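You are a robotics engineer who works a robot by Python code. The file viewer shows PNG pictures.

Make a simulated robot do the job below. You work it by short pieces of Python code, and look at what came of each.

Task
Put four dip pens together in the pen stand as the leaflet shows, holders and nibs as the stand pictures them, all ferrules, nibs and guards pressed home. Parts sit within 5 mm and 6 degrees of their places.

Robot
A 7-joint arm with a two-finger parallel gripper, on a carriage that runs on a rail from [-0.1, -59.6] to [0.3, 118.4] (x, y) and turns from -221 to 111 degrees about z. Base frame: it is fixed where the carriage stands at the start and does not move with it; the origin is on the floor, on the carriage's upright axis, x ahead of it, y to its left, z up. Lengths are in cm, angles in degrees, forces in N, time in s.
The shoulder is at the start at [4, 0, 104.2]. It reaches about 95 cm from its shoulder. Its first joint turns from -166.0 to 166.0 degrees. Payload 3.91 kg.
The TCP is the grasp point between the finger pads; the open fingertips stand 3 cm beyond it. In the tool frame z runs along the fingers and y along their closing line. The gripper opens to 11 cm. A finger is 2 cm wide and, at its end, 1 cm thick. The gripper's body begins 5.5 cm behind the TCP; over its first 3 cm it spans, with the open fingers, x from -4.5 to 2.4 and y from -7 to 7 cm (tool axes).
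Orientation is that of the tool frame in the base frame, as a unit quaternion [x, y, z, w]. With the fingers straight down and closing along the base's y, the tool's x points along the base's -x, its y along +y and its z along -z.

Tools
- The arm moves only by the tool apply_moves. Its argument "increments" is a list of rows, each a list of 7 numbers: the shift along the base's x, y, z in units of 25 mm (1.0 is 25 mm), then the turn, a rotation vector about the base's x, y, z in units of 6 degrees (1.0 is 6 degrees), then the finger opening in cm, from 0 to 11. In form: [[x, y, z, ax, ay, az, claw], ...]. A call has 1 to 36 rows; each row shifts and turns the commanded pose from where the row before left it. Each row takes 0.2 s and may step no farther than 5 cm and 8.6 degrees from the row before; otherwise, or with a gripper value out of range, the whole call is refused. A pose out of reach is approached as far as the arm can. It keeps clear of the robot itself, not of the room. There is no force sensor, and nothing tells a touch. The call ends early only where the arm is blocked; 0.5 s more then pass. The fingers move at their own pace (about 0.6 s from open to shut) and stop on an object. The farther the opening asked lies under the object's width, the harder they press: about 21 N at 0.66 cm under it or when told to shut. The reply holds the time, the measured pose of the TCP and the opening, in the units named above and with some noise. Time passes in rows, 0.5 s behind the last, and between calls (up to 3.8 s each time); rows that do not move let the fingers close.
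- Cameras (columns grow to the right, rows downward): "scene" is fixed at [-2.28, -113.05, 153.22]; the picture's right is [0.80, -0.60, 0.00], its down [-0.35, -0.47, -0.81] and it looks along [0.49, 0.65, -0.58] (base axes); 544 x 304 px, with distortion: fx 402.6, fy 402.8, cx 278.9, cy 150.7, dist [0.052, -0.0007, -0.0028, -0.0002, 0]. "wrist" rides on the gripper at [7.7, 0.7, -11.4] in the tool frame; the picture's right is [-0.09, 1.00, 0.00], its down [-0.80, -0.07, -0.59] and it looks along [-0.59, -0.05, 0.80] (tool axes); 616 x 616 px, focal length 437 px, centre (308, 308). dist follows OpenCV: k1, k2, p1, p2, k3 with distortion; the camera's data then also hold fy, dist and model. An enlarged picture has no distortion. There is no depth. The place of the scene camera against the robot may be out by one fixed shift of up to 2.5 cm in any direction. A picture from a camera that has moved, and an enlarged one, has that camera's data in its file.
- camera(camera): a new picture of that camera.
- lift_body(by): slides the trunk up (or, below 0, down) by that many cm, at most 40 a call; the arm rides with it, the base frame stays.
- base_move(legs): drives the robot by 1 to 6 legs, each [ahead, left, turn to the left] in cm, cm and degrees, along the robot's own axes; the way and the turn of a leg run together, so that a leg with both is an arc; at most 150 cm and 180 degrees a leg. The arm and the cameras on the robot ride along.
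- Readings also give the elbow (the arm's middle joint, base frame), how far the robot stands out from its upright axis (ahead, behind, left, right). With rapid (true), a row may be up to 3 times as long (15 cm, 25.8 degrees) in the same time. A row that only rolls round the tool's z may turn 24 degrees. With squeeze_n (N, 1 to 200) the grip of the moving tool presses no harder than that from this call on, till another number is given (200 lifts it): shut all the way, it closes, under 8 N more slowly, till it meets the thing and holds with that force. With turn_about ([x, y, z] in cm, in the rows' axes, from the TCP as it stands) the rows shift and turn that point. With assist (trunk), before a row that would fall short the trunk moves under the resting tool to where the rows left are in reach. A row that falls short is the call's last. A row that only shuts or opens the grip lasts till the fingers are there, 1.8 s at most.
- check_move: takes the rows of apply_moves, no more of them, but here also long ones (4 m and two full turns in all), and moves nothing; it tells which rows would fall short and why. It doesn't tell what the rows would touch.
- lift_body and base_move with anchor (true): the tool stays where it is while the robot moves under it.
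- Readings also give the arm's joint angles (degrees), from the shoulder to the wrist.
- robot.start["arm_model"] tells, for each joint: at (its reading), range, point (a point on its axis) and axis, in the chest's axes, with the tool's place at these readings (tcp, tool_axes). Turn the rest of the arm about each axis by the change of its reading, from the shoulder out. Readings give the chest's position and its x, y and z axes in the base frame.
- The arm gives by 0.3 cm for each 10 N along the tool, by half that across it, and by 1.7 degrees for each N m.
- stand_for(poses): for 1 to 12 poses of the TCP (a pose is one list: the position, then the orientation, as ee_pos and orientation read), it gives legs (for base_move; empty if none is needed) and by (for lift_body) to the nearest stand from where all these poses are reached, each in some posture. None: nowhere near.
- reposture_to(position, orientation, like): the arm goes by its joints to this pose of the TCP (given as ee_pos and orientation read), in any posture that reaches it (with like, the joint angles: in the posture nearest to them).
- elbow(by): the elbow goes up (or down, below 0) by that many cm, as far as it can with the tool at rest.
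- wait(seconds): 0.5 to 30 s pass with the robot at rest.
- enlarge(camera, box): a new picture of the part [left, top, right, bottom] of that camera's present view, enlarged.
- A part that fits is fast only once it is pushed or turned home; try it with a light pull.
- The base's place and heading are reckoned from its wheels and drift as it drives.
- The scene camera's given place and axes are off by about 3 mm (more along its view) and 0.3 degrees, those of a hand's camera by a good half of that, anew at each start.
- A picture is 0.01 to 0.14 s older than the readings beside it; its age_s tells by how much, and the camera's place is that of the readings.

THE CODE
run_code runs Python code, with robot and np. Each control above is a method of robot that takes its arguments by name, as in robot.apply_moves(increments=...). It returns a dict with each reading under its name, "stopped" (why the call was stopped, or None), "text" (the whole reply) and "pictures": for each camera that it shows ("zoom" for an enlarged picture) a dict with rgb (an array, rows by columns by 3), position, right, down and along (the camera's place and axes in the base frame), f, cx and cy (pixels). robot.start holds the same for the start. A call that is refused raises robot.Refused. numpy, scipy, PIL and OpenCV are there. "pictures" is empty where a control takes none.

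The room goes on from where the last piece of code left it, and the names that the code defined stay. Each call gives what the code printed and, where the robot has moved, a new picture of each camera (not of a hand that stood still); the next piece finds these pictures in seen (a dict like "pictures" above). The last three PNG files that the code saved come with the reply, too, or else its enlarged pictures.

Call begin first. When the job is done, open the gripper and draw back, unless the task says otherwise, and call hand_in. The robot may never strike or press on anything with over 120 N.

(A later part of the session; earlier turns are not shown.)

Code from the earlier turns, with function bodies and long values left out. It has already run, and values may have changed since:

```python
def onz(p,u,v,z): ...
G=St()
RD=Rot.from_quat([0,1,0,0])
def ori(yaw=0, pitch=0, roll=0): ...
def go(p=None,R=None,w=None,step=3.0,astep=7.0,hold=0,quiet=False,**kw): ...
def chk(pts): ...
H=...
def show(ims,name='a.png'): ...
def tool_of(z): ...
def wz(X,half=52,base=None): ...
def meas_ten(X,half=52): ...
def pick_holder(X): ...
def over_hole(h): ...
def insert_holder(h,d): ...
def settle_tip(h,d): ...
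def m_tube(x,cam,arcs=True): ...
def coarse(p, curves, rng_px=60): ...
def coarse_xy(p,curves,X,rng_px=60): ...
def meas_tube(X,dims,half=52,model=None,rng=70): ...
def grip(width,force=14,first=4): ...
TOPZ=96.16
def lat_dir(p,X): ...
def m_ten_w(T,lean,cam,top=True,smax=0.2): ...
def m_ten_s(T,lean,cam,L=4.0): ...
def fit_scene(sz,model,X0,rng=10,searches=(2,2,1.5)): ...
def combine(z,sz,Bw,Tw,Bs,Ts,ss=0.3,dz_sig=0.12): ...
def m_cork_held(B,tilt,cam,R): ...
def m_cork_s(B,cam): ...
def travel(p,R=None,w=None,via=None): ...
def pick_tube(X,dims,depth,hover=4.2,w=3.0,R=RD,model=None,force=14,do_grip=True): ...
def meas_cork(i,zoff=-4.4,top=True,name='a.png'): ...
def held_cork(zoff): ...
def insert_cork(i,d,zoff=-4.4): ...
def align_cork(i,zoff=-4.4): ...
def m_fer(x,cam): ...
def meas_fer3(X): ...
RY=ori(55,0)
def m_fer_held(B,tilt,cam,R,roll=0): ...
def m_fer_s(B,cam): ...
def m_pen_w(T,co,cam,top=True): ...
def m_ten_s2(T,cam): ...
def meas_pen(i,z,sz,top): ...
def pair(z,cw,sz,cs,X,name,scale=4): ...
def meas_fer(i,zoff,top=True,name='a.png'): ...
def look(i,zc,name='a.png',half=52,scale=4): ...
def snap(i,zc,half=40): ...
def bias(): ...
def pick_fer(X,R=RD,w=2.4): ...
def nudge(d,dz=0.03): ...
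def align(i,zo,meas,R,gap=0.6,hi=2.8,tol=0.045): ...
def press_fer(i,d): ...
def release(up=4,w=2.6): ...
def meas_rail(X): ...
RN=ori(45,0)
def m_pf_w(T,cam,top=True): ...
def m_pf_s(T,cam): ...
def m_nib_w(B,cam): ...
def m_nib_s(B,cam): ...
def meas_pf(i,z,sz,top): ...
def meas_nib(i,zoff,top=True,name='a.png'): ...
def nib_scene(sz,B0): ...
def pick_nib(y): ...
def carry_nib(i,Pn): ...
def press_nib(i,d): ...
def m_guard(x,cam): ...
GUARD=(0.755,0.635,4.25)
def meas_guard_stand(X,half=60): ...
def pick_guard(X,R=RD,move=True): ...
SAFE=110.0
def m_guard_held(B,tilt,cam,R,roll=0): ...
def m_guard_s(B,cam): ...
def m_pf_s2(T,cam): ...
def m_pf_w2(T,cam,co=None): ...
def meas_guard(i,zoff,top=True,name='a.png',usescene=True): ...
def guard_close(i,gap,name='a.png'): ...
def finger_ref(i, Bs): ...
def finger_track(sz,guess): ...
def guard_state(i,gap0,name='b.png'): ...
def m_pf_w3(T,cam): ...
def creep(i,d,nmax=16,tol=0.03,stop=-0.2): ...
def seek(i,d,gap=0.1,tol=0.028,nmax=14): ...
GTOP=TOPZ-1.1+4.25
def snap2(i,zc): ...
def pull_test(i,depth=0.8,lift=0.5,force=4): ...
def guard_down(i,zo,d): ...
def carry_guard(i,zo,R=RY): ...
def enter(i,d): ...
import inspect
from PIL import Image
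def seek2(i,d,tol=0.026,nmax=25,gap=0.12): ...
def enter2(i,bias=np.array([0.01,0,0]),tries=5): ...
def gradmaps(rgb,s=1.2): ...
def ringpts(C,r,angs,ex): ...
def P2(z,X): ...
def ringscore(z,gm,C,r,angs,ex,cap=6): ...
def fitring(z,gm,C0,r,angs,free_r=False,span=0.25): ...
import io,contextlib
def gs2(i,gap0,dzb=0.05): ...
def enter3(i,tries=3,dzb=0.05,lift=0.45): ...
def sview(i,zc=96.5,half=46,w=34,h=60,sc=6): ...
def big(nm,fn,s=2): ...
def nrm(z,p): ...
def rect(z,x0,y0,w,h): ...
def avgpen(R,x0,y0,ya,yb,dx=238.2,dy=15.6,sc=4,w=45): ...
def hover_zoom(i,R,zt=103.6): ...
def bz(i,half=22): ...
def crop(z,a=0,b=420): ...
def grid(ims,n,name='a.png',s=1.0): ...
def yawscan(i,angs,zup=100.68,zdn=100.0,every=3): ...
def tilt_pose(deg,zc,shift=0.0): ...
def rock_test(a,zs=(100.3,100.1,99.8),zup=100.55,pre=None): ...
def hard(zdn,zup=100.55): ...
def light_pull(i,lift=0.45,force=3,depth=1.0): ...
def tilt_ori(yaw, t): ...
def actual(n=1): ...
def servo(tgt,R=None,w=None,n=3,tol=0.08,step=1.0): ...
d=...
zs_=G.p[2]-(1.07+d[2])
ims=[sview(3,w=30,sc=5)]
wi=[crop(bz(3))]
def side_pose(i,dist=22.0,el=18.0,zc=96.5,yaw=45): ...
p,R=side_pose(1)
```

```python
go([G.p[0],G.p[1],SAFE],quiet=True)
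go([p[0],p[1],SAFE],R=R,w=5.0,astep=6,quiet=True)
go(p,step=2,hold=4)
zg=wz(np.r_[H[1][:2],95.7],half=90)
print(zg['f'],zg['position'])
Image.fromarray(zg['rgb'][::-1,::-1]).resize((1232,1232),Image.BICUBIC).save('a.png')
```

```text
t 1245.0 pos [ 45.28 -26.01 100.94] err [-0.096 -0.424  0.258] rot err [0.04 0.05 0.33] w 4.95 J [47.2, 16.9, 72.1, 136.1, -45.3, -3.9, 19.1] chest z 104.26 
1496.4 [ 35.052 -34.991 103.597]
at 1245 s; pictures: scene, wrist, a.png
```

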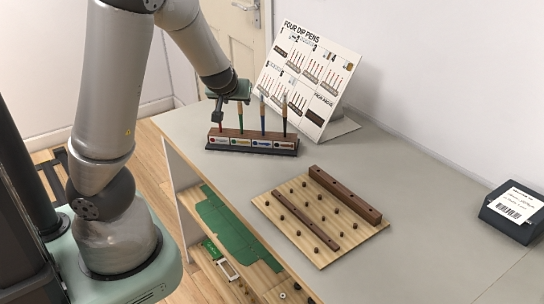

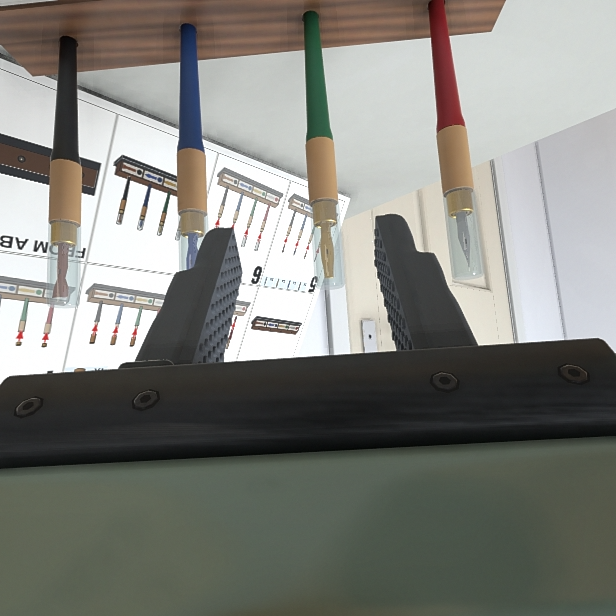

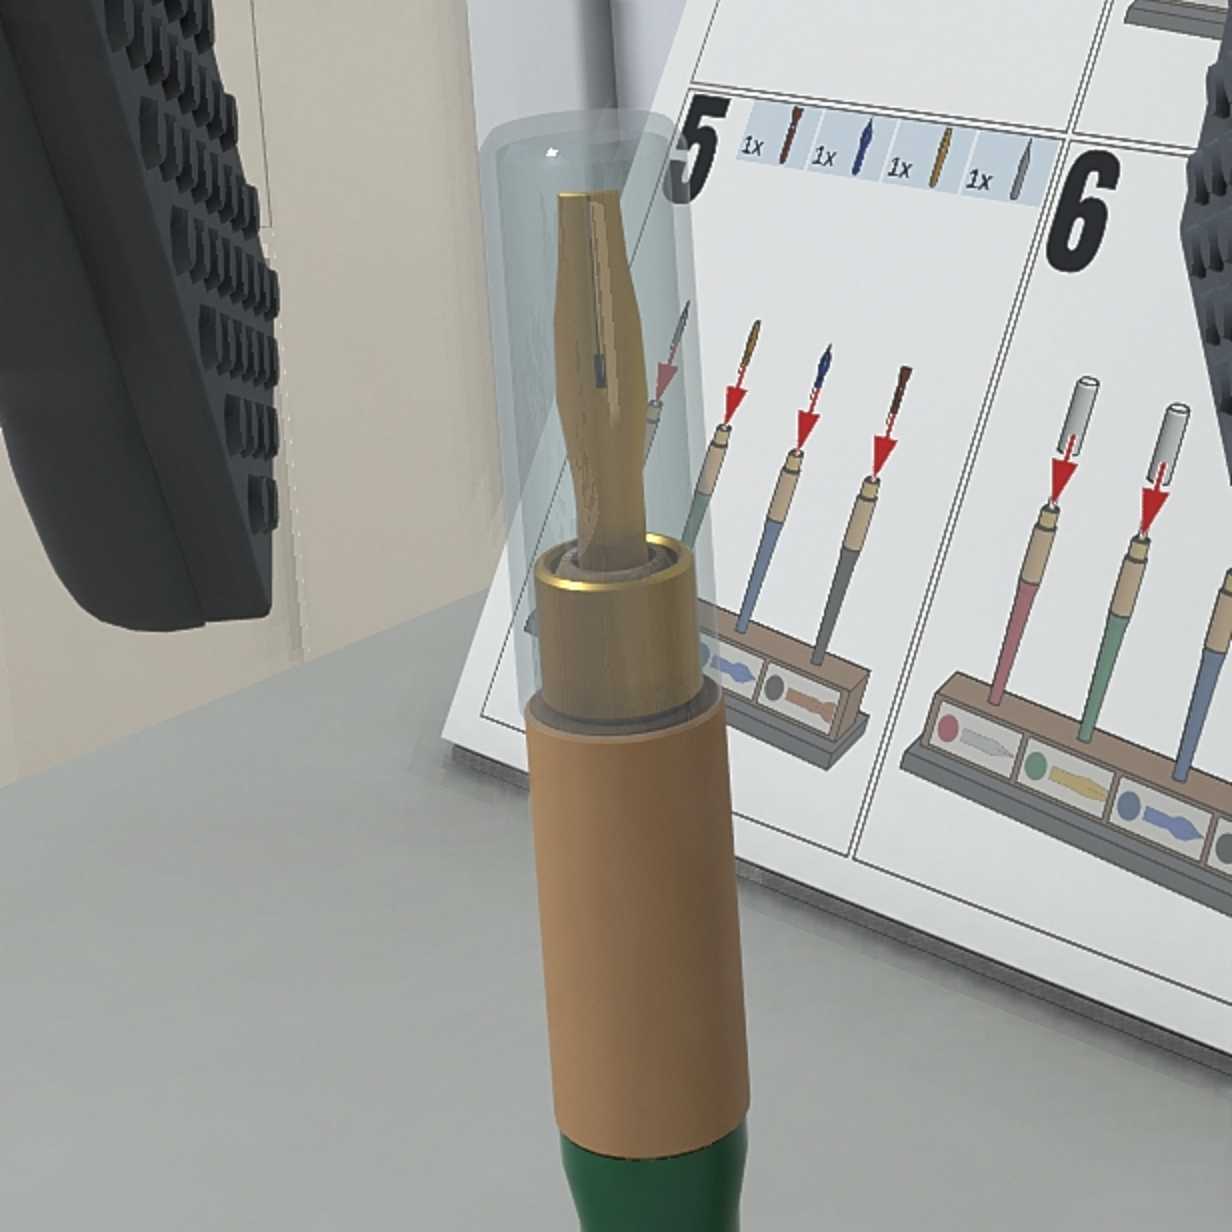

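```python
def rawp(P): return 615-((np.array(P,float)+0.5)/2-0.5)
def raydir(z,p): 
    v=z['along']+(p[0]-z['cx'])/z['f']*z['right']+(p[1]-z['cy'])/z['f']*z['down']; return v/np.linalg.norm(v)
ax=np.array([50.15,-19.87]); cam=zg['position']; D=np.linalg.norm(ax-cam[:2])
def zof(P,r):
    v=raydir(zg,rawp(P)); h=np.linalg.norm(v[:2]); return cam[2]+v[2]/h*(D-r)
for nm,P,r in [('guard top back',(583,110),-0.635),('nib tip',(588,192),0.15),('fer top back',(613,534),-0.56),('fer chamfer low front',(617,592),0.595),('fer bottom front',(623,719),0.595),('cork top face front',(627,735),0.71),('cork chamfer low',(627,743),0.745),('cork bottom front',(653,1159),0.745)]:
    print(nm, round(zof(P,r),3))
print('scale check ferrule width', (697-537)/2/zg['f']*((np.r_[ax,95.7]-cam)@zg['along']))
zz=wz(np.r_[H[1][:2],95.6],half=30)
Image.fromarray(zz['rgb'][::-1,::-1]).resize((1232,1232),Image.BICUBIC).save('a.png')
```

```text
guard top back 99.417
nib tip 98.961
fer top back 96.142
fer chamfer low front 96.098
fer bottom front 95.134
cork top face front 95.058
cork chamfer low 95.011
cork bottom front 91.774
scale check ferrule width 1.1912064599065466
at 1245 s; pictures: a.png
```

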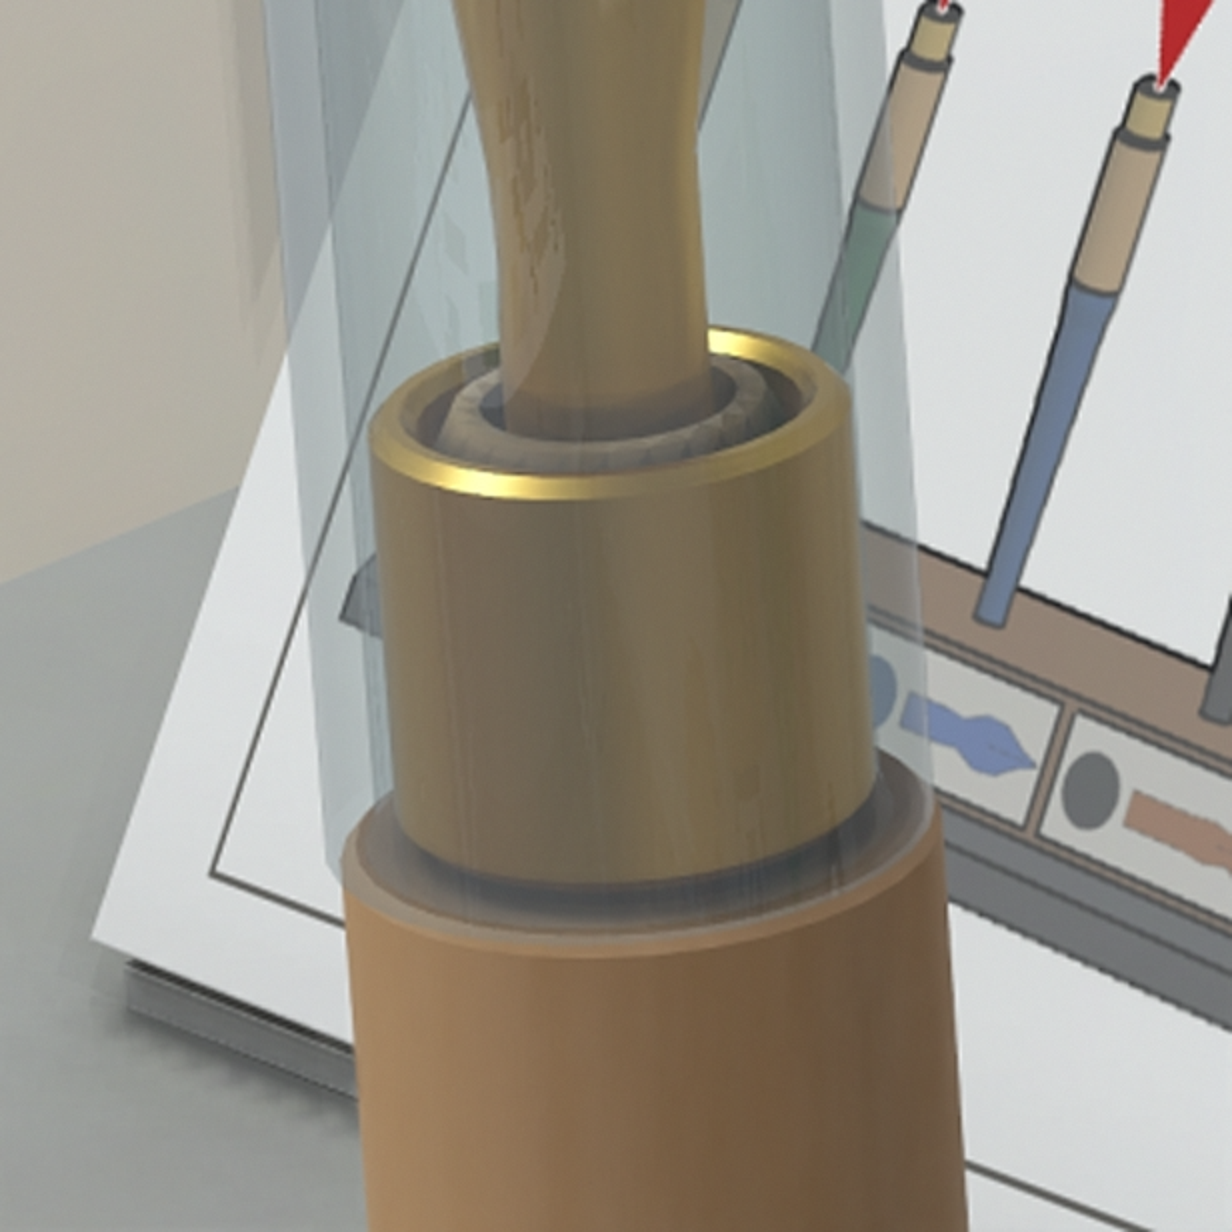

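```python
go([G.p[0],G.p[1],SAFE],step=2,quiet=True)
go([55,-26,SAFE],R=RY,w=3.0,astep=6,quiet=True)
def pick_from_pen(i):
    go([H[i][0]+0.17,H[i][1]+0.3,max(G.p[2],104.0)],R=RY,w=3.0,quiet=True)
    go([H[i][0]+0.17,H[i][1]+0.3,103.4],hold=4,quiet=True)
    Xm,tp,im=meas_guard_stand(np.r_[H[i][:2],GTOP]); dlt=Xm-tp
    go(G.p+[dlt[0],dlt[1],0],hold=2,quiet=True)
    go(G.p+[0,0,dlt[2]+0.6],step=0.8,hold=5,quiet=True)
    for k in range(4):
        Xm,tp,im=meas_guard_stand(np.r_[H[i][:2],GTOP]); dlt=Xm-tp; dt=RY.inv().apply(dlt); print('offset',np.round(dt,3))
        if np.abs(dt[:2]).max()<0.08: break
        go(G.p+[dlt[0],dlt[1],0],hold=5,quiet=True)
    grip(1.5,12,first=4)
    assert 1.25<G.last['gripper_width']<1.6
    zo=dlt[2]-GUARD[2] if not isinstance(GUARD,dict) else None
    go(G.p+[0,0,1.3],step=0.2,quiet=True)
    go(G.p+[0,0,4.2],step=0.6,hold=1,quiet=True)
    return zo
print(GUARD)
ZO=pick_from_pen(3); print(ZO)
show([sview(3,zc=98,w=30,h=70,sc=4)],'a.png')
```

```text
(0.755, 0.635, 4.25)
fit [ 59.758 -29.397] med|r| 0.48 n 92/92
fit [ 59.683 -29.488] med|r| 0.79 n 78/92
offset [ 0.047 -0.041  0.538]
 t 1256.8 pos [ 59.74 -29.53  99.86] err [-0.117 -0.288  0.205] rot err [ 0.15 -0.05  0.18] w 1.39 J [21.0, 52.4, 66.9, 82.8, -48.4, 76.5, -6.4] chest z 104.23 
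-4.787890087547439
at 1260 s; pictures: scene, wrist, a.png
```

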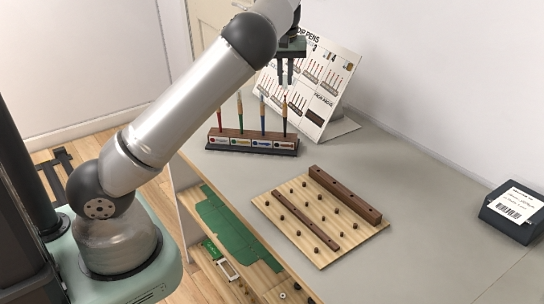

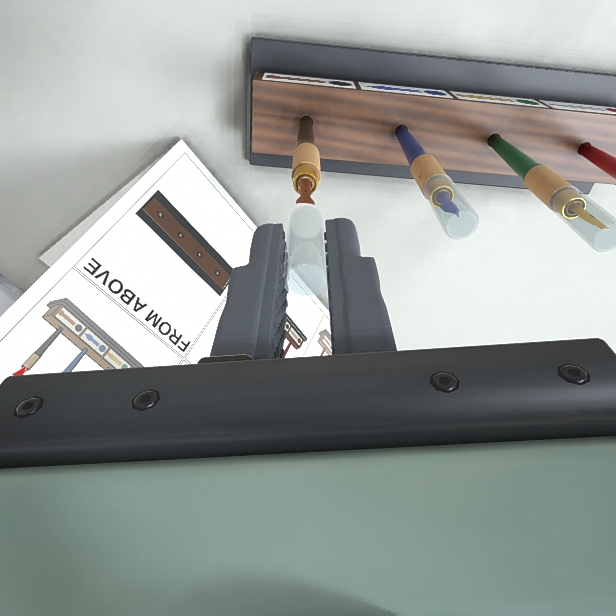

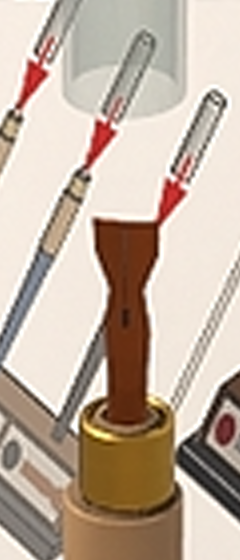

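```python
def stand_on_table(xy,zo,R=RD):
    travel([xy[0]+0.15,xy[1]+0.2,79.9-zo+1.2-0.2],R)
    go(hold=4,quiet=True)
    X=np.r_[xy,82.0]
    for k in range(2):
        tp=tool_of(wz(X,half=60))[0]; zt=(tp[2]+G.last['ee_pos'][2])/2
        go(G.p+[0,0,(79.9-zo+(0.3 if k==0 else -0.04))-zt],step=0.3 if k==0 else 0.1,hold=4)
    go(w=1.9,hold=4,quiet=True); go(w=3.0,hold=3,quiet=True)
    z=wz(X,half=60)
    go(G.p+[0,0,4],step=1.0,hold=2,quiet=True)
    Xm,tp,im=meas_guard_stand(np.r_[xy,84.08]); show([z,im],'c.png')
    return Xm
PARK=stand_on_table(np.array([52.0,-83.0]),ZO); print(PARK)
```

```text
t 1266.1 pos [ 52.05 -83.11  85.97] err [-0.1   -0.31   0.282] rot err [-0.23  0.34  0.23] w 1.39 J [68.1, 60.9, 53.1, 82.9, -52.1, 62.8, -4.8] chest z 104.36 
 t 1268.9 pos [ 52.11 -83.13  85.12] err [-0.04  -0.33   0.358] rot err [0.23 0.   0.23] w 1.39 J [68.2, 61.6, 52.7, 82.9, -52.2, 61.9, -5.0] chest z 104.36 
 t 1270.8 pos [ 52.01 -83.2   84.79] err [-0.14  -0.4    0.487] rot err [ 0.11 -0.11  0.23] w 1.39 J [68.2, 61.7, 52.4, 83.2, -52.4, 61.4, -4.8] chest z 104.36 
fit [ 51.99  -82.949] med|r| 0.54 n 81/92
[ 51.99  -82.949  84.08 ]
at 1275 s; pictures: scene, wrist, c.png
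```

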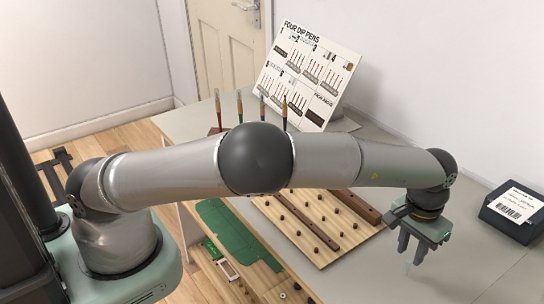

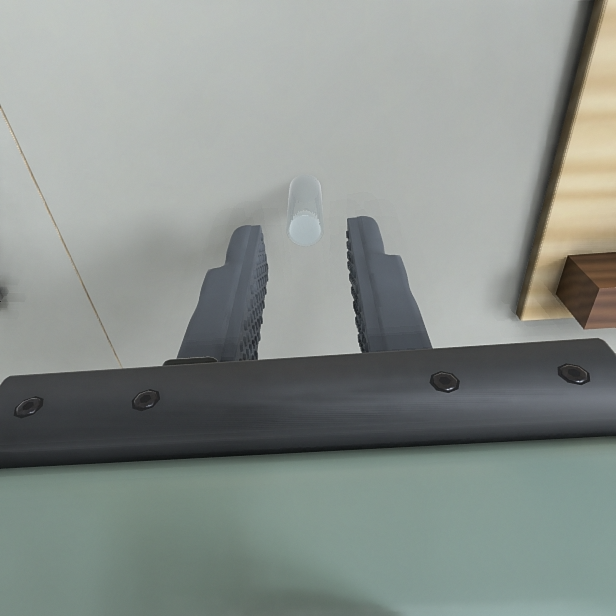

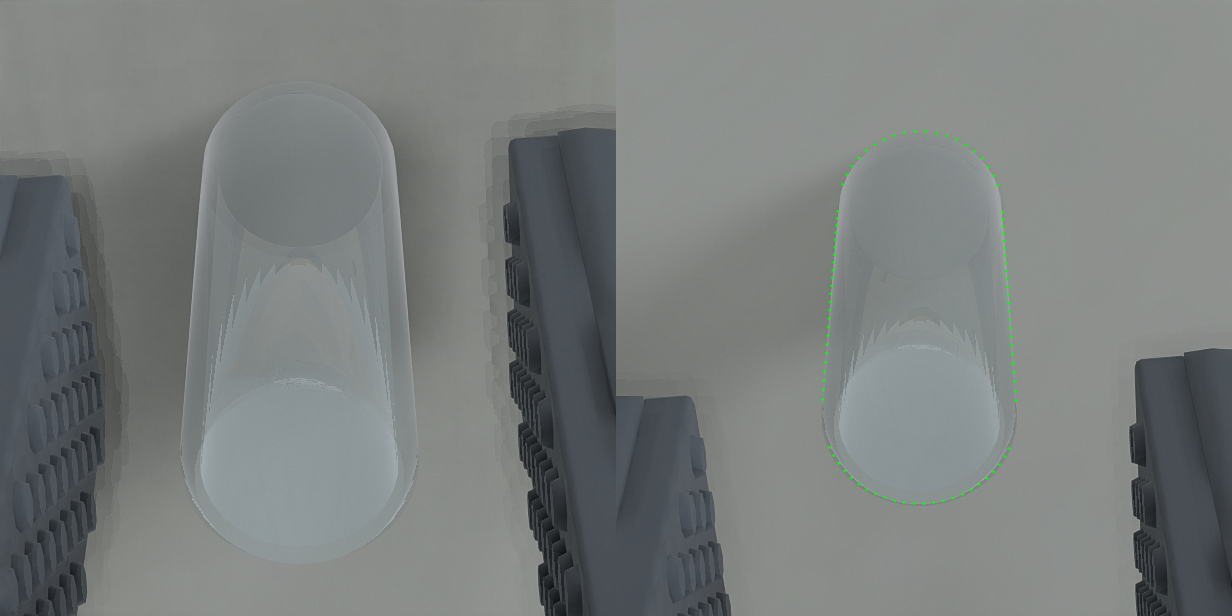

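```python
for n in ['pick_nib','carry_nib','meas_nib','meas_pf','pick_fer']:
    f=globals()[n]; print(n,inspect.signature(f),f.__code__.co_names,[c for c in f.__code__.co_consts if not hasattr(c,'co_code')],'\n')
travel([H[3][0]+0.15,H[3][1]+0.3,103.0],RY,3.0)
go(hold=4,quiet=True)
```

```text
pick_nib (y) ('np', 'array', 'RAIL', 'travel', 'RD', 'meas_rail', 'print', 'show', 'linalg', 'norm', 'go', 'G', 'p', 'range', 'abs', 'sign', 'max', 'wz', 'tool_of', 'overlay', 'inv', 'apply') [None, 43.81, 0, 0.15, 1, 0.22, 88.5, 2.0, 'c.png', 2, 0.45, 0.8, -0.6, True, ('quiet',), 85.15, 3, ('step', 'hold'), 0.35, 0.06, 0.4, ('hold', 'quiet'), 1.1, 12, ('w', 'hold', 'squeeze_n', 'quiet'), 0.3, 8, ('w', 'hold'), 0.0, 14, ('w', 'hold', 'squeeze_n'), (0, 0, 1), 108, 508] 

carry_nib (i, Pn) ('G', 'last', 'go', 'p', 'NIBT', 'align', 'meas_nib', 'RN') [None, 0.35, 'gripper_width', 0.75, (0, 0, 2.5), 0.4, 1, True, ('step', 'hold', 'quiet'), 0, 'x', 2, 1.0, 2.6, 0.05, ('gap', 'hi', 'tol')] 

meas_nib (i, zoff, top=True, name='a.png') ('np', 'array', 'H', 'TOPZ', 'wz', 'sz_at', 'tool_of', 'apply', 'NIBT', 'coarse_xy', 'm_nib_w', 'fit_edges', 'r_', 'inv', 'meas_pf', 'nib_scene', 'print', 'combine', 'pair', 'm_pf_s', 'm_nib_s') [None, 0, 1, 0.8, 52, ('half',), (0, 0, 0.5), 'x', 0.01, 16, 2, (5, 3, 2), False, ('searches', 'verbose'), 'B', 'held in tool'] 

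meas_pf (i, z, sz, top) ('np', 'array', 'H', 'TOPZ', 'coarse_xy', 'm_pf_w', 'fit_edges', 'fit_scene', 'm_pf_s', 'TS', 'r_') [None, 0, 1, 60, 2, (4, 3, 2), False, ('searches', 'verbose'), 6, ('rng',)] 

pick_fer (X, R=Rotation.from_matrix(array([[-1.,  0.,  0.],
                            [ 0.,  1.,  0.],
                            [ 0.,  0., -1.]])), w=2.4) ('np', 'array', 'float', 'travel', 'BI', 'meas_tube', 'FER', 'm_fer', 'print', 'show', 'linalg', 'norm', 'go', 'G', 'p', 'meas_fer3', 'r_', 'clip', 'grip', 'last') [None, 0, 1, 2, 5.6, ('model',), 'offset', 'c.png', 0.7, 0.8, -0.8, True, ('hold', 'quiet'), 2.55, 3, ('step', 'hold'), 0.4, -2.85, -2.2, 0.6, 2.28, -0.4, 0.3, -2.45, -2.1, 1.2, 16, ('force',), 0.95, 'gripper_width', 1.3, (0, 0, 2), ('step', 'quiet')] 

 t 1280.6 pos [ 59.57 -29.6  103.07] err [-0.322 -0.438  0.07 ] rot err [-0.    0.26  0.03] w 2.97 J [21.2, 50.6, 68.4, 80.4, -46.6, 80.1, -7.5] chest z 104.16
at 1282 s; pictures: scene, wrist
```

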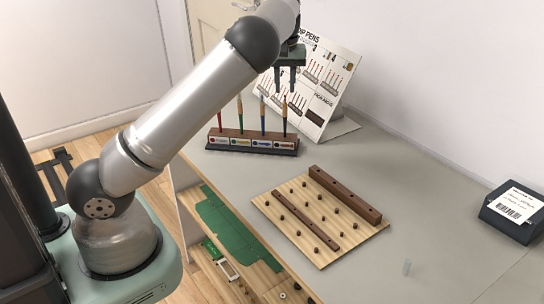

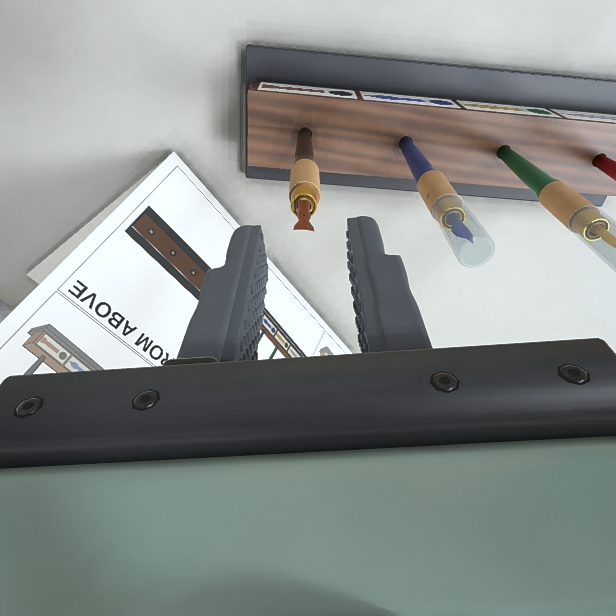

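```python
def centre_on_pen(i,ztcp,R=RN,w=2.6):
    go([G.p[0],G.p[1],max(G.p[2],ztcp+0.5)],R=R,w=w,hold=4,quiet=True)
    for k in range(5):
        z=wz(np.r_[H[i][:2],TOPZ],half=40); gm=gradmaps(z['rgb']); tp=tool_of(z)[0]
        T0=np.r_[H[i][0],H[i][1]-0.1,TOPZ-0.04]
        best=max(((ringscore(z,gm,T0+[a,b,0],0.595,np.arange(-140,141,5),R.apply([1,0,0]))+ringscore(z,gm,T0+[a,b,-1.0],0.595,np.arange(-55,56,5),R.apply([1,0,0])),a,b) for a in np.arange(-.35,.36,.025) for b in np.arange(-.35,.36,.025)))
        dl=np.r_[T0[0]+best[1]-tp[0],T0[1]+best[2]-tp[1],ztcp-tp[2]]; print(np.round(dl,3))
        if np.abs(dl[:2]).max()<0.09 and abs(dl[2])<0.12: break
        go(G.p+dl,step=0.7,hold=5,quiet=True)
    return z
def press_held(i,over):
    ims=[sview(i,w=24,sc=4)]
    go(G.p+[0,0,-over],step=0.1,hold=4); ims.append(sview(i,w=24,sc=4))
    go(G.p+[0,0,over+0.4],step=0.15,hold=4); ims.append(sview(i,w=24,sc=4))
    go(G.p+[0,0,-0.45],step=0.1,hold=3,quiet=True)
    go(w=2.6,hold=4,quiet=True); ims.append(sview(i,w=24,sc=4))
    return ims
centre_on_pen(3,101.0); z=centre_on_pen(3,98.45)
grip(1.2,21,first=4)
ims=press_held(3,0.95); show(ims,'a.png')
```

```text
[ 0.11   0.03  -2.323]
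[-0.029 -0.068  0.07 ]
[-0.029 -0.068 -2.48 ]
[-0.027  0.038 -0.268]
[-0.076 -0.007  0.115]
 t 1292.1 pos [ 59.74 -29.67  98.37] err [-0.206 -0.507  0.441] rot err [0.02 0.26 0.18] w 1.1 J [20.1, 52.5, 64.3, 83.4, -47.7, 74.3, 3.0] chest z 104.37 
 t 1295.0 pos [ 59.71 -29.35  98.11] err [-0.236 -0.187  1.131] rot err [ 0.09 -0.21  0.28] w 1.1 J [19.8, 52.5, 63.9, 83.7, -47.9, 73.6, 3.4] chest z 104.29 
 t 1297.7 pos [ 59.79 -29.47  98.5 ] err [-0.156 -0.307  0.171] rot err [-0.09  0.21  0.18] w 1.1 J [20.0, 52.0, 64.0, 83.5, -47.3, 74.1, 3.0] chest z 104.29
at 1301 s; pictures: scene, wrist, a.png
```

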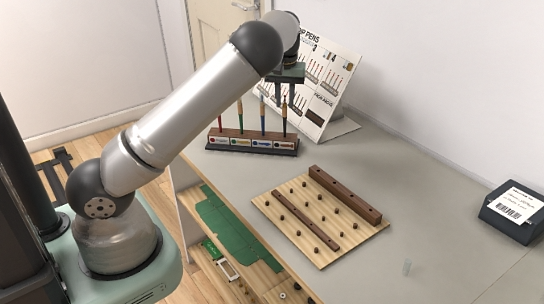

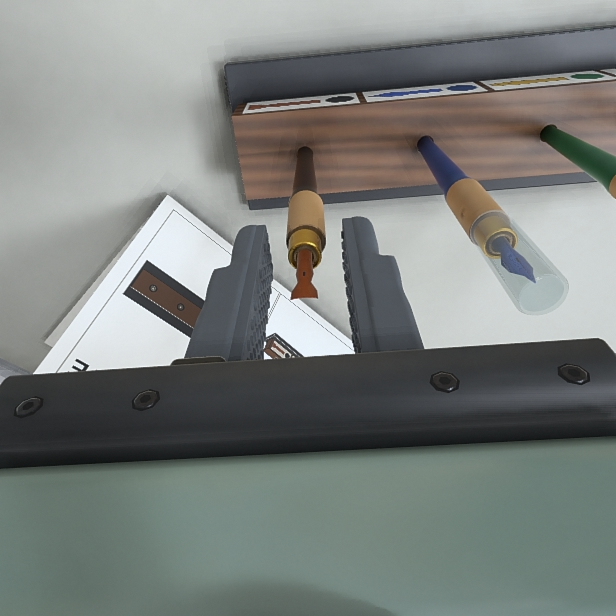

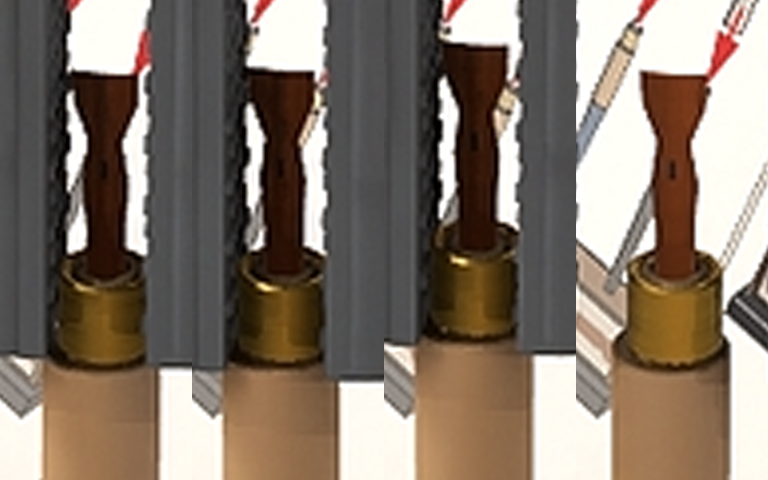

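```python
go(G.p+[0,0,1.5],step=0.7,hold=2,quiet=True)
z=centre_on_pen(3,99.9)
go(w=1.1,hold=3,squeeze_n=6,quiet=True)
go(w=0.0,hold=6,squeeze_n=6,quiet=True); go(hold=3,squeeze_n=21)
ims=press_held(3,0.75); show(ims,'a.png')
```

```text
[-0.07  -0.101 -0.922]
[-0.025 -0.049  0.106]
 t 1309.0 pos [ 59.72 -29.46  99.85] err [-0.156 -0.197  0.372] rot err [-0.09  0.21  0.18] w 0.77 J [20.2, 51.3, 64.8, 82.6, -46.6, 75.6, 2.5] chest z 104.16 
 t 1311.5 pos [ 59.77 -29.52  99.49] err [-0.106 -0.257  0.762] rot err [ 0.26 -0.02  0.03] w 0.77 J [20.2, 51.4, 64.5, 83.0, -46.7, 75.0, 2.6] chest z 104.16 
 t 1314.0 pos [ 59.66 -29.63 100.08] err [-0.216 -0.367  0.202] rot err [0.12 0.3  0.18] w 0.77 J [20.2, 50.8, 64.6, 82.7, -46.1, 75.7, 2.2] chest z 104.16
at 1317 s; pictures: scene, wrist, a.png
```

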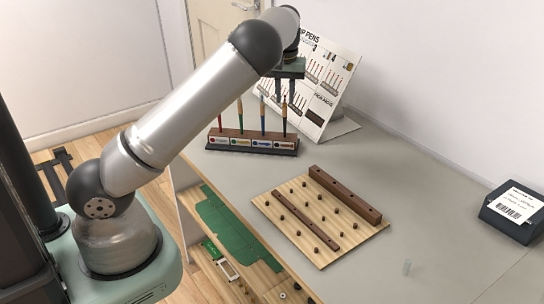

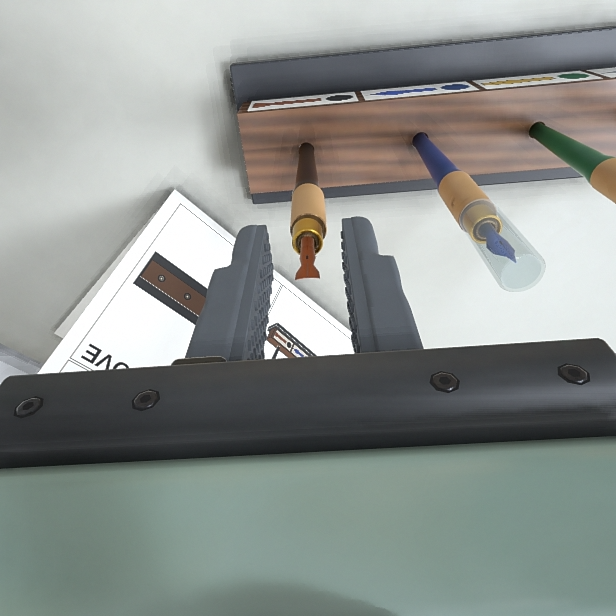

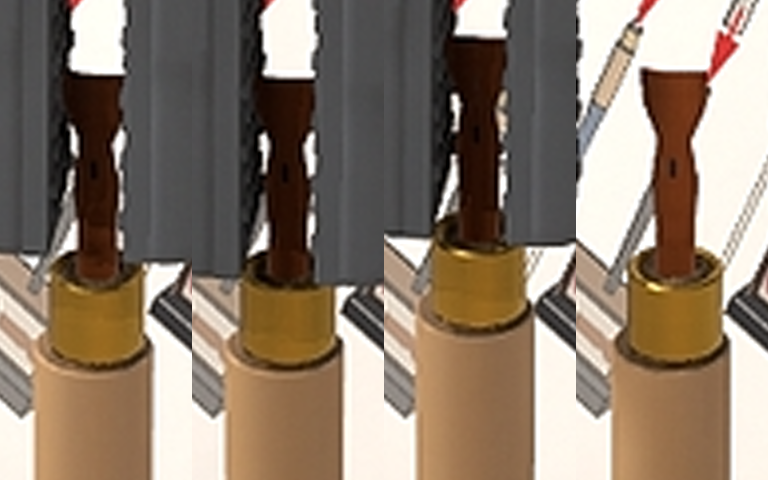

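```python
go(G.p+[0,0,4.5],step=1.0,quiet=True)
ZO=pick_from_pen(2); print(ZO)
def over_pen(i,zo):
    go([G.p[0],G.p[1],TOPZ+4.3-zo-0.2],quiet=True)
    go([H[i][0]+0.17,H[i][1]+0.25,G.p[2]],R=RY,step=2.0,hold=4,quiet=True)
    d=meas_guard(i,zo)
    d=guard_down(i,zo,d)
    return d
d=over_pen(3,ZO); print(d)
```

```text
fit [ 54.925 -24.562] med|r| 0.64 n 92/92
fit [ 54.871 -24.557] med|r| 0.36 n 90/92
offset [ 0.033 -0.019  0.684]
 t 1326.4 pos [ 54.92 -24.65  99.93] err [-0.277 -0.331  0.254] rot err [-0.05  0.1  -0.08] w 1.47 J [18.4, 49.2, 68.2, 89.6, -47.0, 73.9, 1.8] chest z 104.11 
-4.933871064387347
held in tool [0.05  0.012 4.89 ] tilt [0.215 0.148]
wrist d [ 0.018 -0.147  4.49 ] | scene lat 0.129 dz 4.521 | joint d [ 0.014 -0.166  4.536] T [ 59.716 -29.555  96.13 ] chi 3.6
held in tool [0.053 0.012 4.886] tilt [0.219 0.152]
wrist d [-0.098  0.022  3.902] | scene lat -0.080 dz 3.893 | joint d [-0.077  0.041  3.835] T [ 59.757 -29.494  96.102] chi 5.6
held in tool [0.053 0.012 4.886] tilt [0.219 0.152]
wrist d [0.081 0.112 0.855] | scene lat 0.003 dz 0.879 | joint d [0.072 0.097 0.896] T [ 59.729 -29.531  96.121] chi 2.2
[0.072 0.097 0.896]
at 1336 s; pictures: scene, wrist, a.png, b.png
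```

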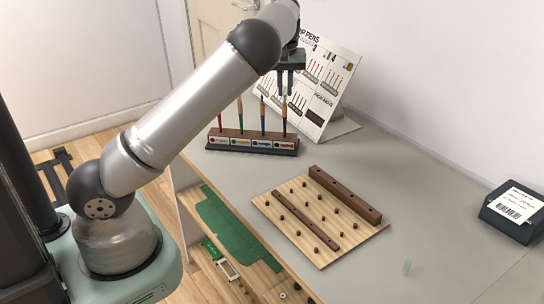

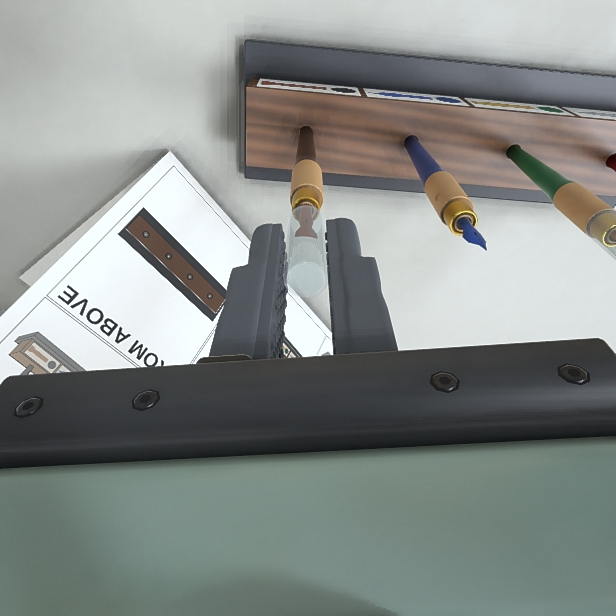

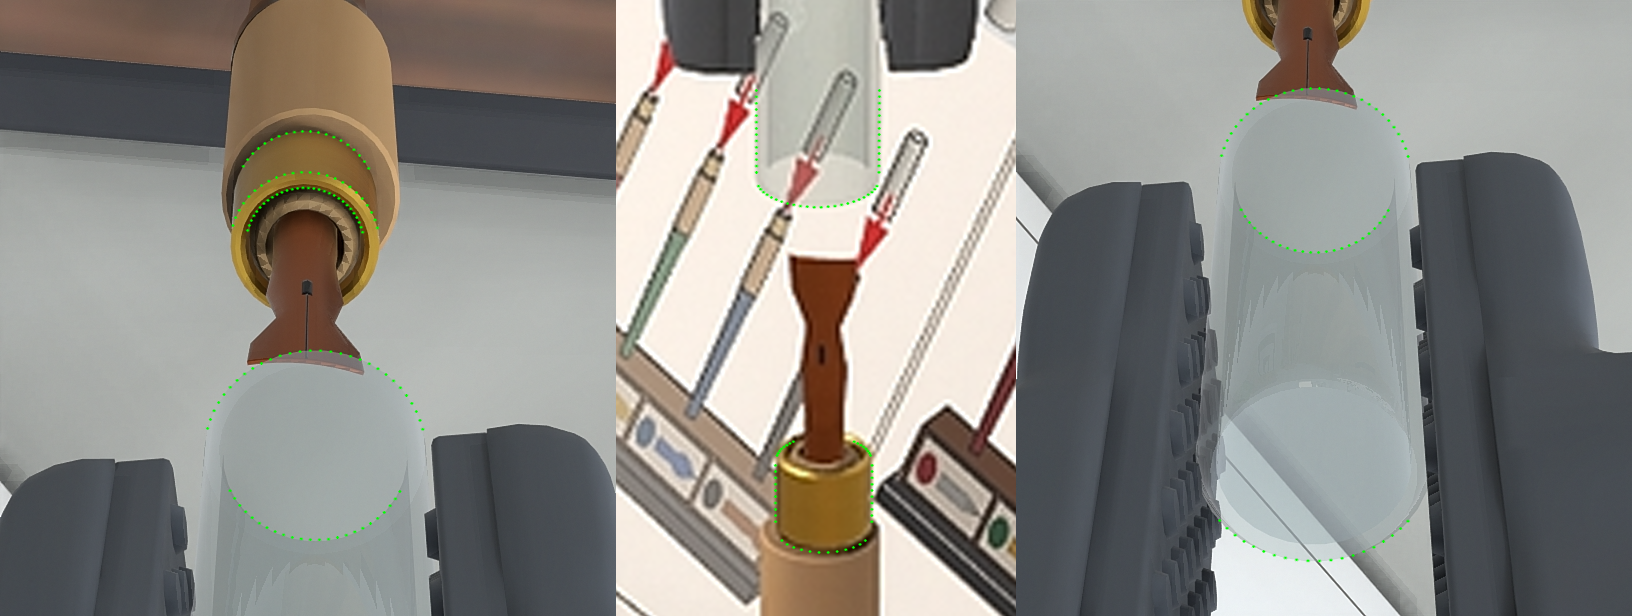

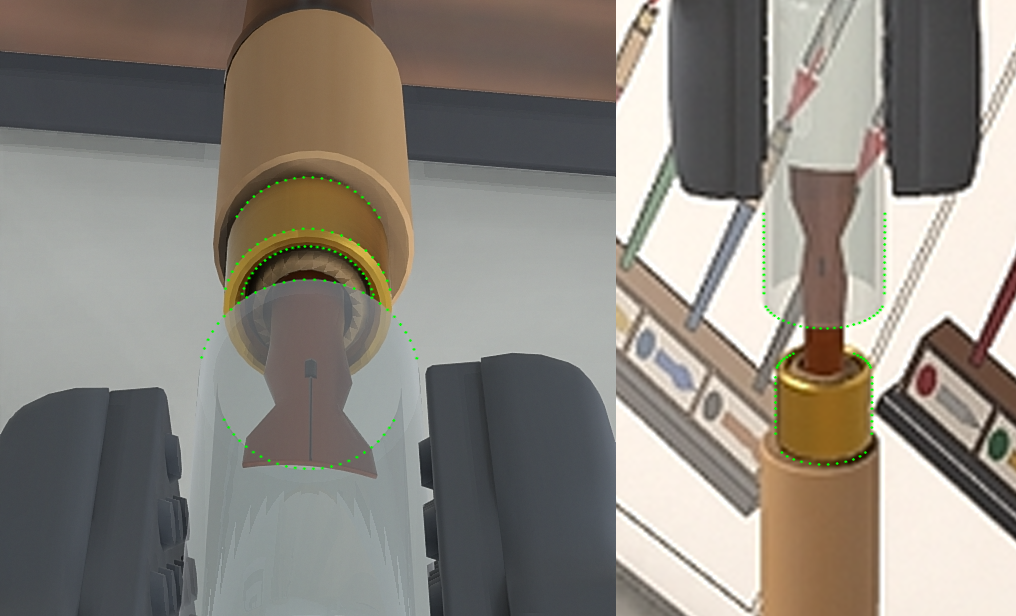

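```python
def put_and_test(i,d,over=0.65,test=True):
    go(G.p+[-d[0],-d[1],0.45-d[2]],step=0.3,hold=2,quiet=True)
    with contextlib.redirect_stdout(io.StringIO()) as f:
        d,ok=enter3(i,tries=4,dzb=0.03,lift=-0.28)
    print(f.getvalue().splitlines()[-3:],ok)
    assert ok
    zs=G.p[2]-(1.08+d[2])
    go(hold=1,squeeze_n=21,quiet=True)
    go([G.p[0],G.p[1],zs-over],step=0.1,hold=4)
    ims=[sview(i,w=30,sc=4)]
    if test:
        go([G.p[0],G.p[1],zs+0.4],step=0.12,hold=4); ims.append(sview(i,w=30,sc=4))
    show(ims,'a.png')
    return zs
zs_=put_and_test(3,d)
```

```text
['tool d [0.022 0.019] gap 0.148 sil/bot [0.016 0.018] [0.028 0.019] g [-0.006  0.   ] cmd z 100.86', 'tool d [0.014 0.015] gap 0.253 sil/bot [0.009 0.014] [0.02  0.016] g [-0.006  0.001] cmd z 100.86', 'tool d [-0.011  0.014] gap -0.299 sil/bot [-0.021  0.013] [-0.001  0.015] g [-0.005  0.001] cmd z 100.37'] True
 t 1366.5 pos [ 59.87 -29.33  99.83] err [-0.118 -0.146  0.89 ] rot err [ 0.11 -0.2  -0.13] w 1.42 J [20.7, 52.6, 66.7, 82.5, -48.6, 76.4, -6.2] chest z 104.39 
 t 1369.2 pos [ 59.95 -29.44 100.22] err [-0.038 -0.256  0.23 ] rot err [ 0.1   0.05 -0.13] w 1.42 J [20.7, 52.2, 66.6, 82.1, -48.1, 76.9, -6.6] chest z 104.3
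at 1369 s; pictures: scene, wrist, b.png, a.png
```

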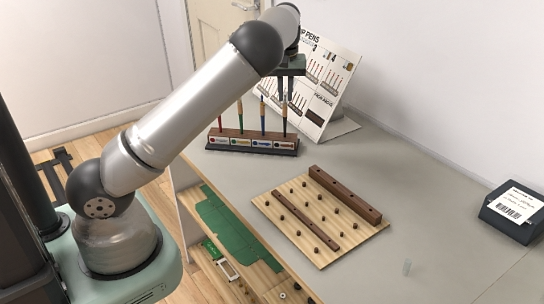

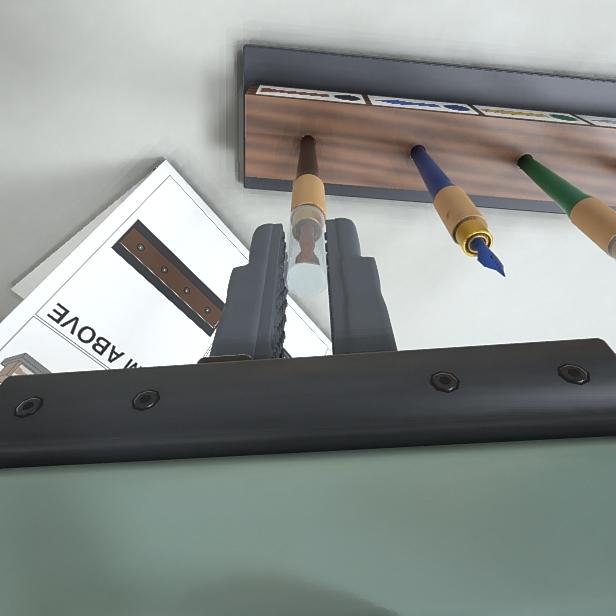

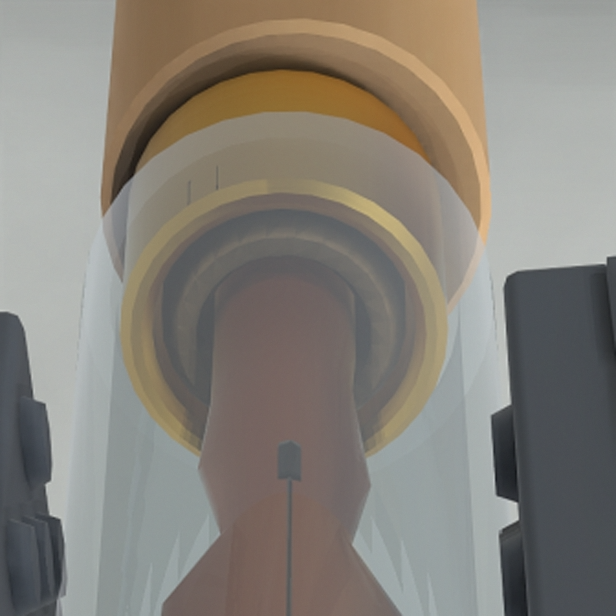

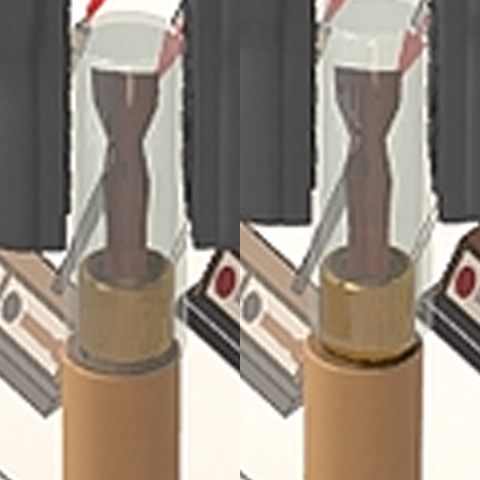

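```python
def seat_release(zs,over=0.6):
    go([G.p[0],G.p[1],zs-over],step=0.12,hold=4,quiet=True)
    go([G.p[0],G.p[1],zs-0.15],step=0.12,hold=2,quiet=True)
    go(w=3.0,hold=4,quiet=True)
    go(G.p+[0,0,4.0],step=1.2,quiet=True)
seat_release(zs_)
go([H[2][0]+0.17,H[2][1]+0.25,G.p[2]],R=RN,quiet=True)
z=centre_on_pen(2,101.0)
zb=wz(np.r_[H[2][:2],97.6],half=30); show([zb],'a.png')
```

```text
[ 0.19   0.11  -2.726]
[-0.134 -0.119 -0.04 ]
[-0.007  0.051 -0.07 ]
at 1382 s; pictures: scene, wrist, a.png
```

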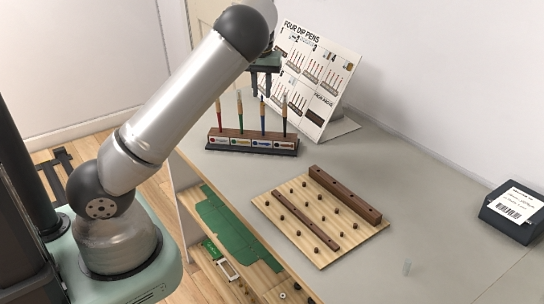

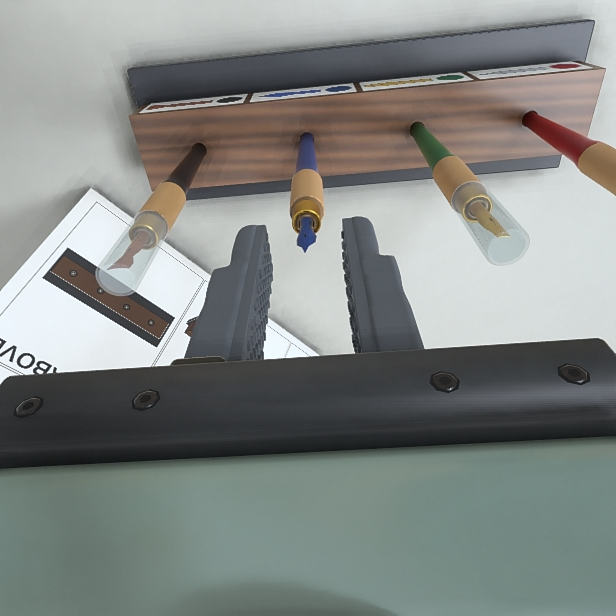

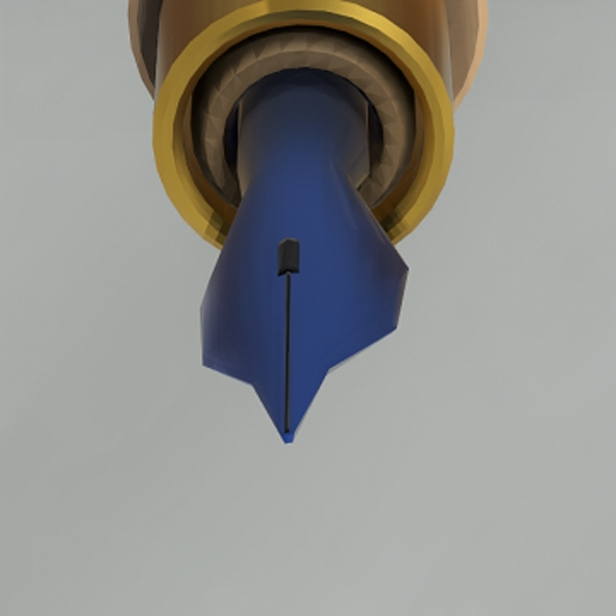

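```python
def yaw_from(z,pl,pr,zc):
    a=onz(z,pl[0],pl[1],zc); b=onz(z,pr[0],pr[1],zc); v=b-a
    return np.degrees(np.arctan2(v[1],v[0]))-90, np.linalg.norm(v)
print(yaw_from(zb,(202,365),(397,326),98.1), yaw_from(zb,(201,308),(408,267),97.7), yaw_from(zb,(252,385),(329,371),98.5))
print('stand yaw', np.degrees(np.arctan2(*(H[0]-H[3])[[1,0]]))-90)
```

```text
(np.float64(52.466063194037986), np.float64(0.7173371105398508)) (np.float64(52.24753101549135), np.float64(0.775231169960242)) (np.float64(51.3991730372627), np.float64(0.2756518342825586))
stand yaw 45.0
at 1382 s; pictures: none, as the robot has not moved
```

```python
def turn_bare(i,da):
    centre_on_pen(i,98.5,R=ori(45-da/2))
    grip(1.2,8,first=4)
    go(R=ori(45+da/2),astep=1.5,hold=3,quiet=True)
    go(w=2.6,hold=4,quiet=True)
    go(G.p+[0,0,2.5],R=RN,step=1.0,hold=4,quiet=True)
turn_bare(2,-7.2)
zb=wz(np.r_[H[2][:2],97.6],half=30); show([zb],'a.png')
```

```text
[-0.063 -0.001 -2.453]
[ 0.026 -0.014 -0.023]
 t 1387.6 pos [ 54.95 -24.79  98.53] err [-0.148 -0.376  0.309] rot err [-0.05  0.1   0.17] w 1.07 J [18.1, 49.8, 66.8, 90.7, -47.5, 72.0, 8.2] chest z 104.08
at 1392 s; pictures: scene, wrist, a.png
```

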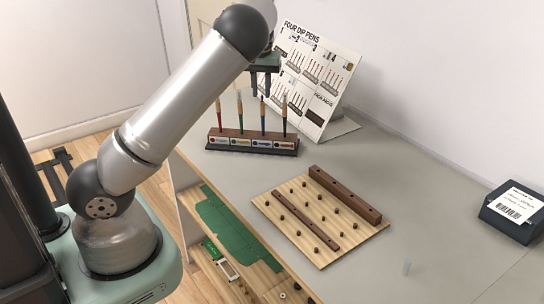

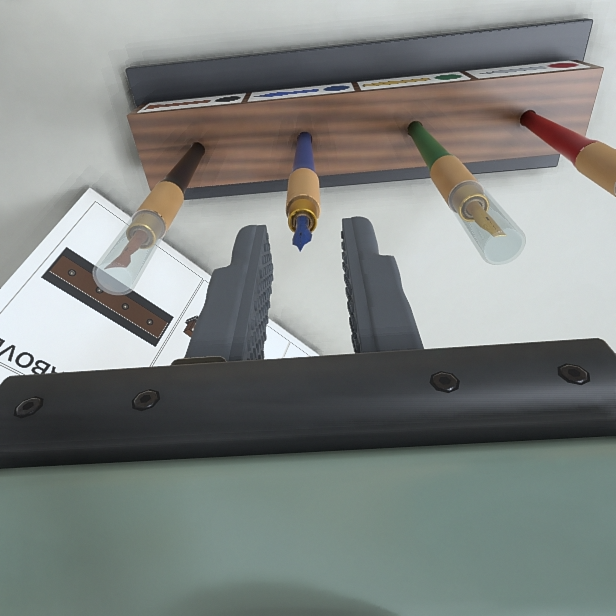

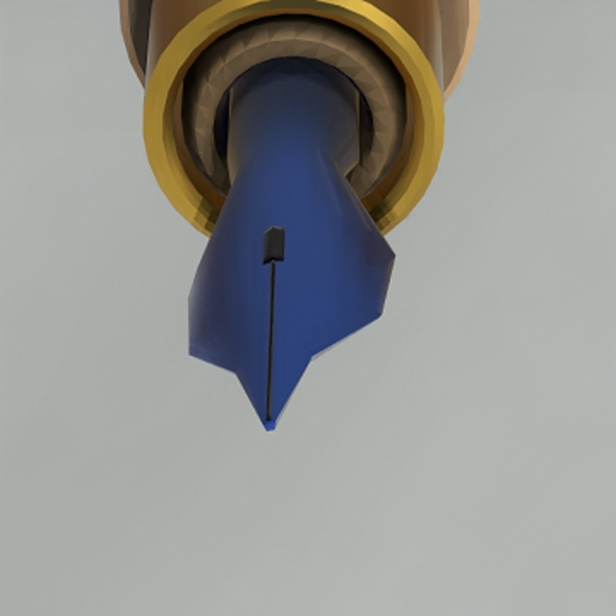

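```python
print(yaw_from(zb,(190,354),(382,317),98.1))
centre_on_pen(2,98.5,R=ori(55))
grip(1.2,10,first=4)
i1=wz(np.r_[H[2][:2],96.8],half=40)
go(R=ori(40),astep=2,hold=4)
i2=wz(np.r_[H[2][:2],96.8],half=40)
go(w=2.6,hold=4,quiet=True)
i3=wz(np.r_[H[2][:2],96.8],half=40)
show([i1,i2,i3],'a.png')
```

```text
(np.float64(51.9178101880791), np.float64(0.7059309101664761))
[ 0.057 -0.138 -2.498]
[ 0.072  0.087 -0.086]
 t 1398.3 pos [ 54.88 -24.83  98.44] err [-0.275 -0.278  0.217] rot err [ 0.15 -0.05  0.03] w 1.14 J [18.5, 50.1, 67.5, 90.8, -48.0, 72.3, 2.1] chest z 104.07 
 t 1400.8 pos [ 54.88 -24.8   98.44] err [-0.275 -0.248  0.217] rot err [ 0.    0.   -0.23] w 1.14 J [17.5, 48.6, 65.1, 90.8, -46.0, 71.0, 16.2] chest z 104.39
at 1402 s; pictures: scene, wrist, a.png
```

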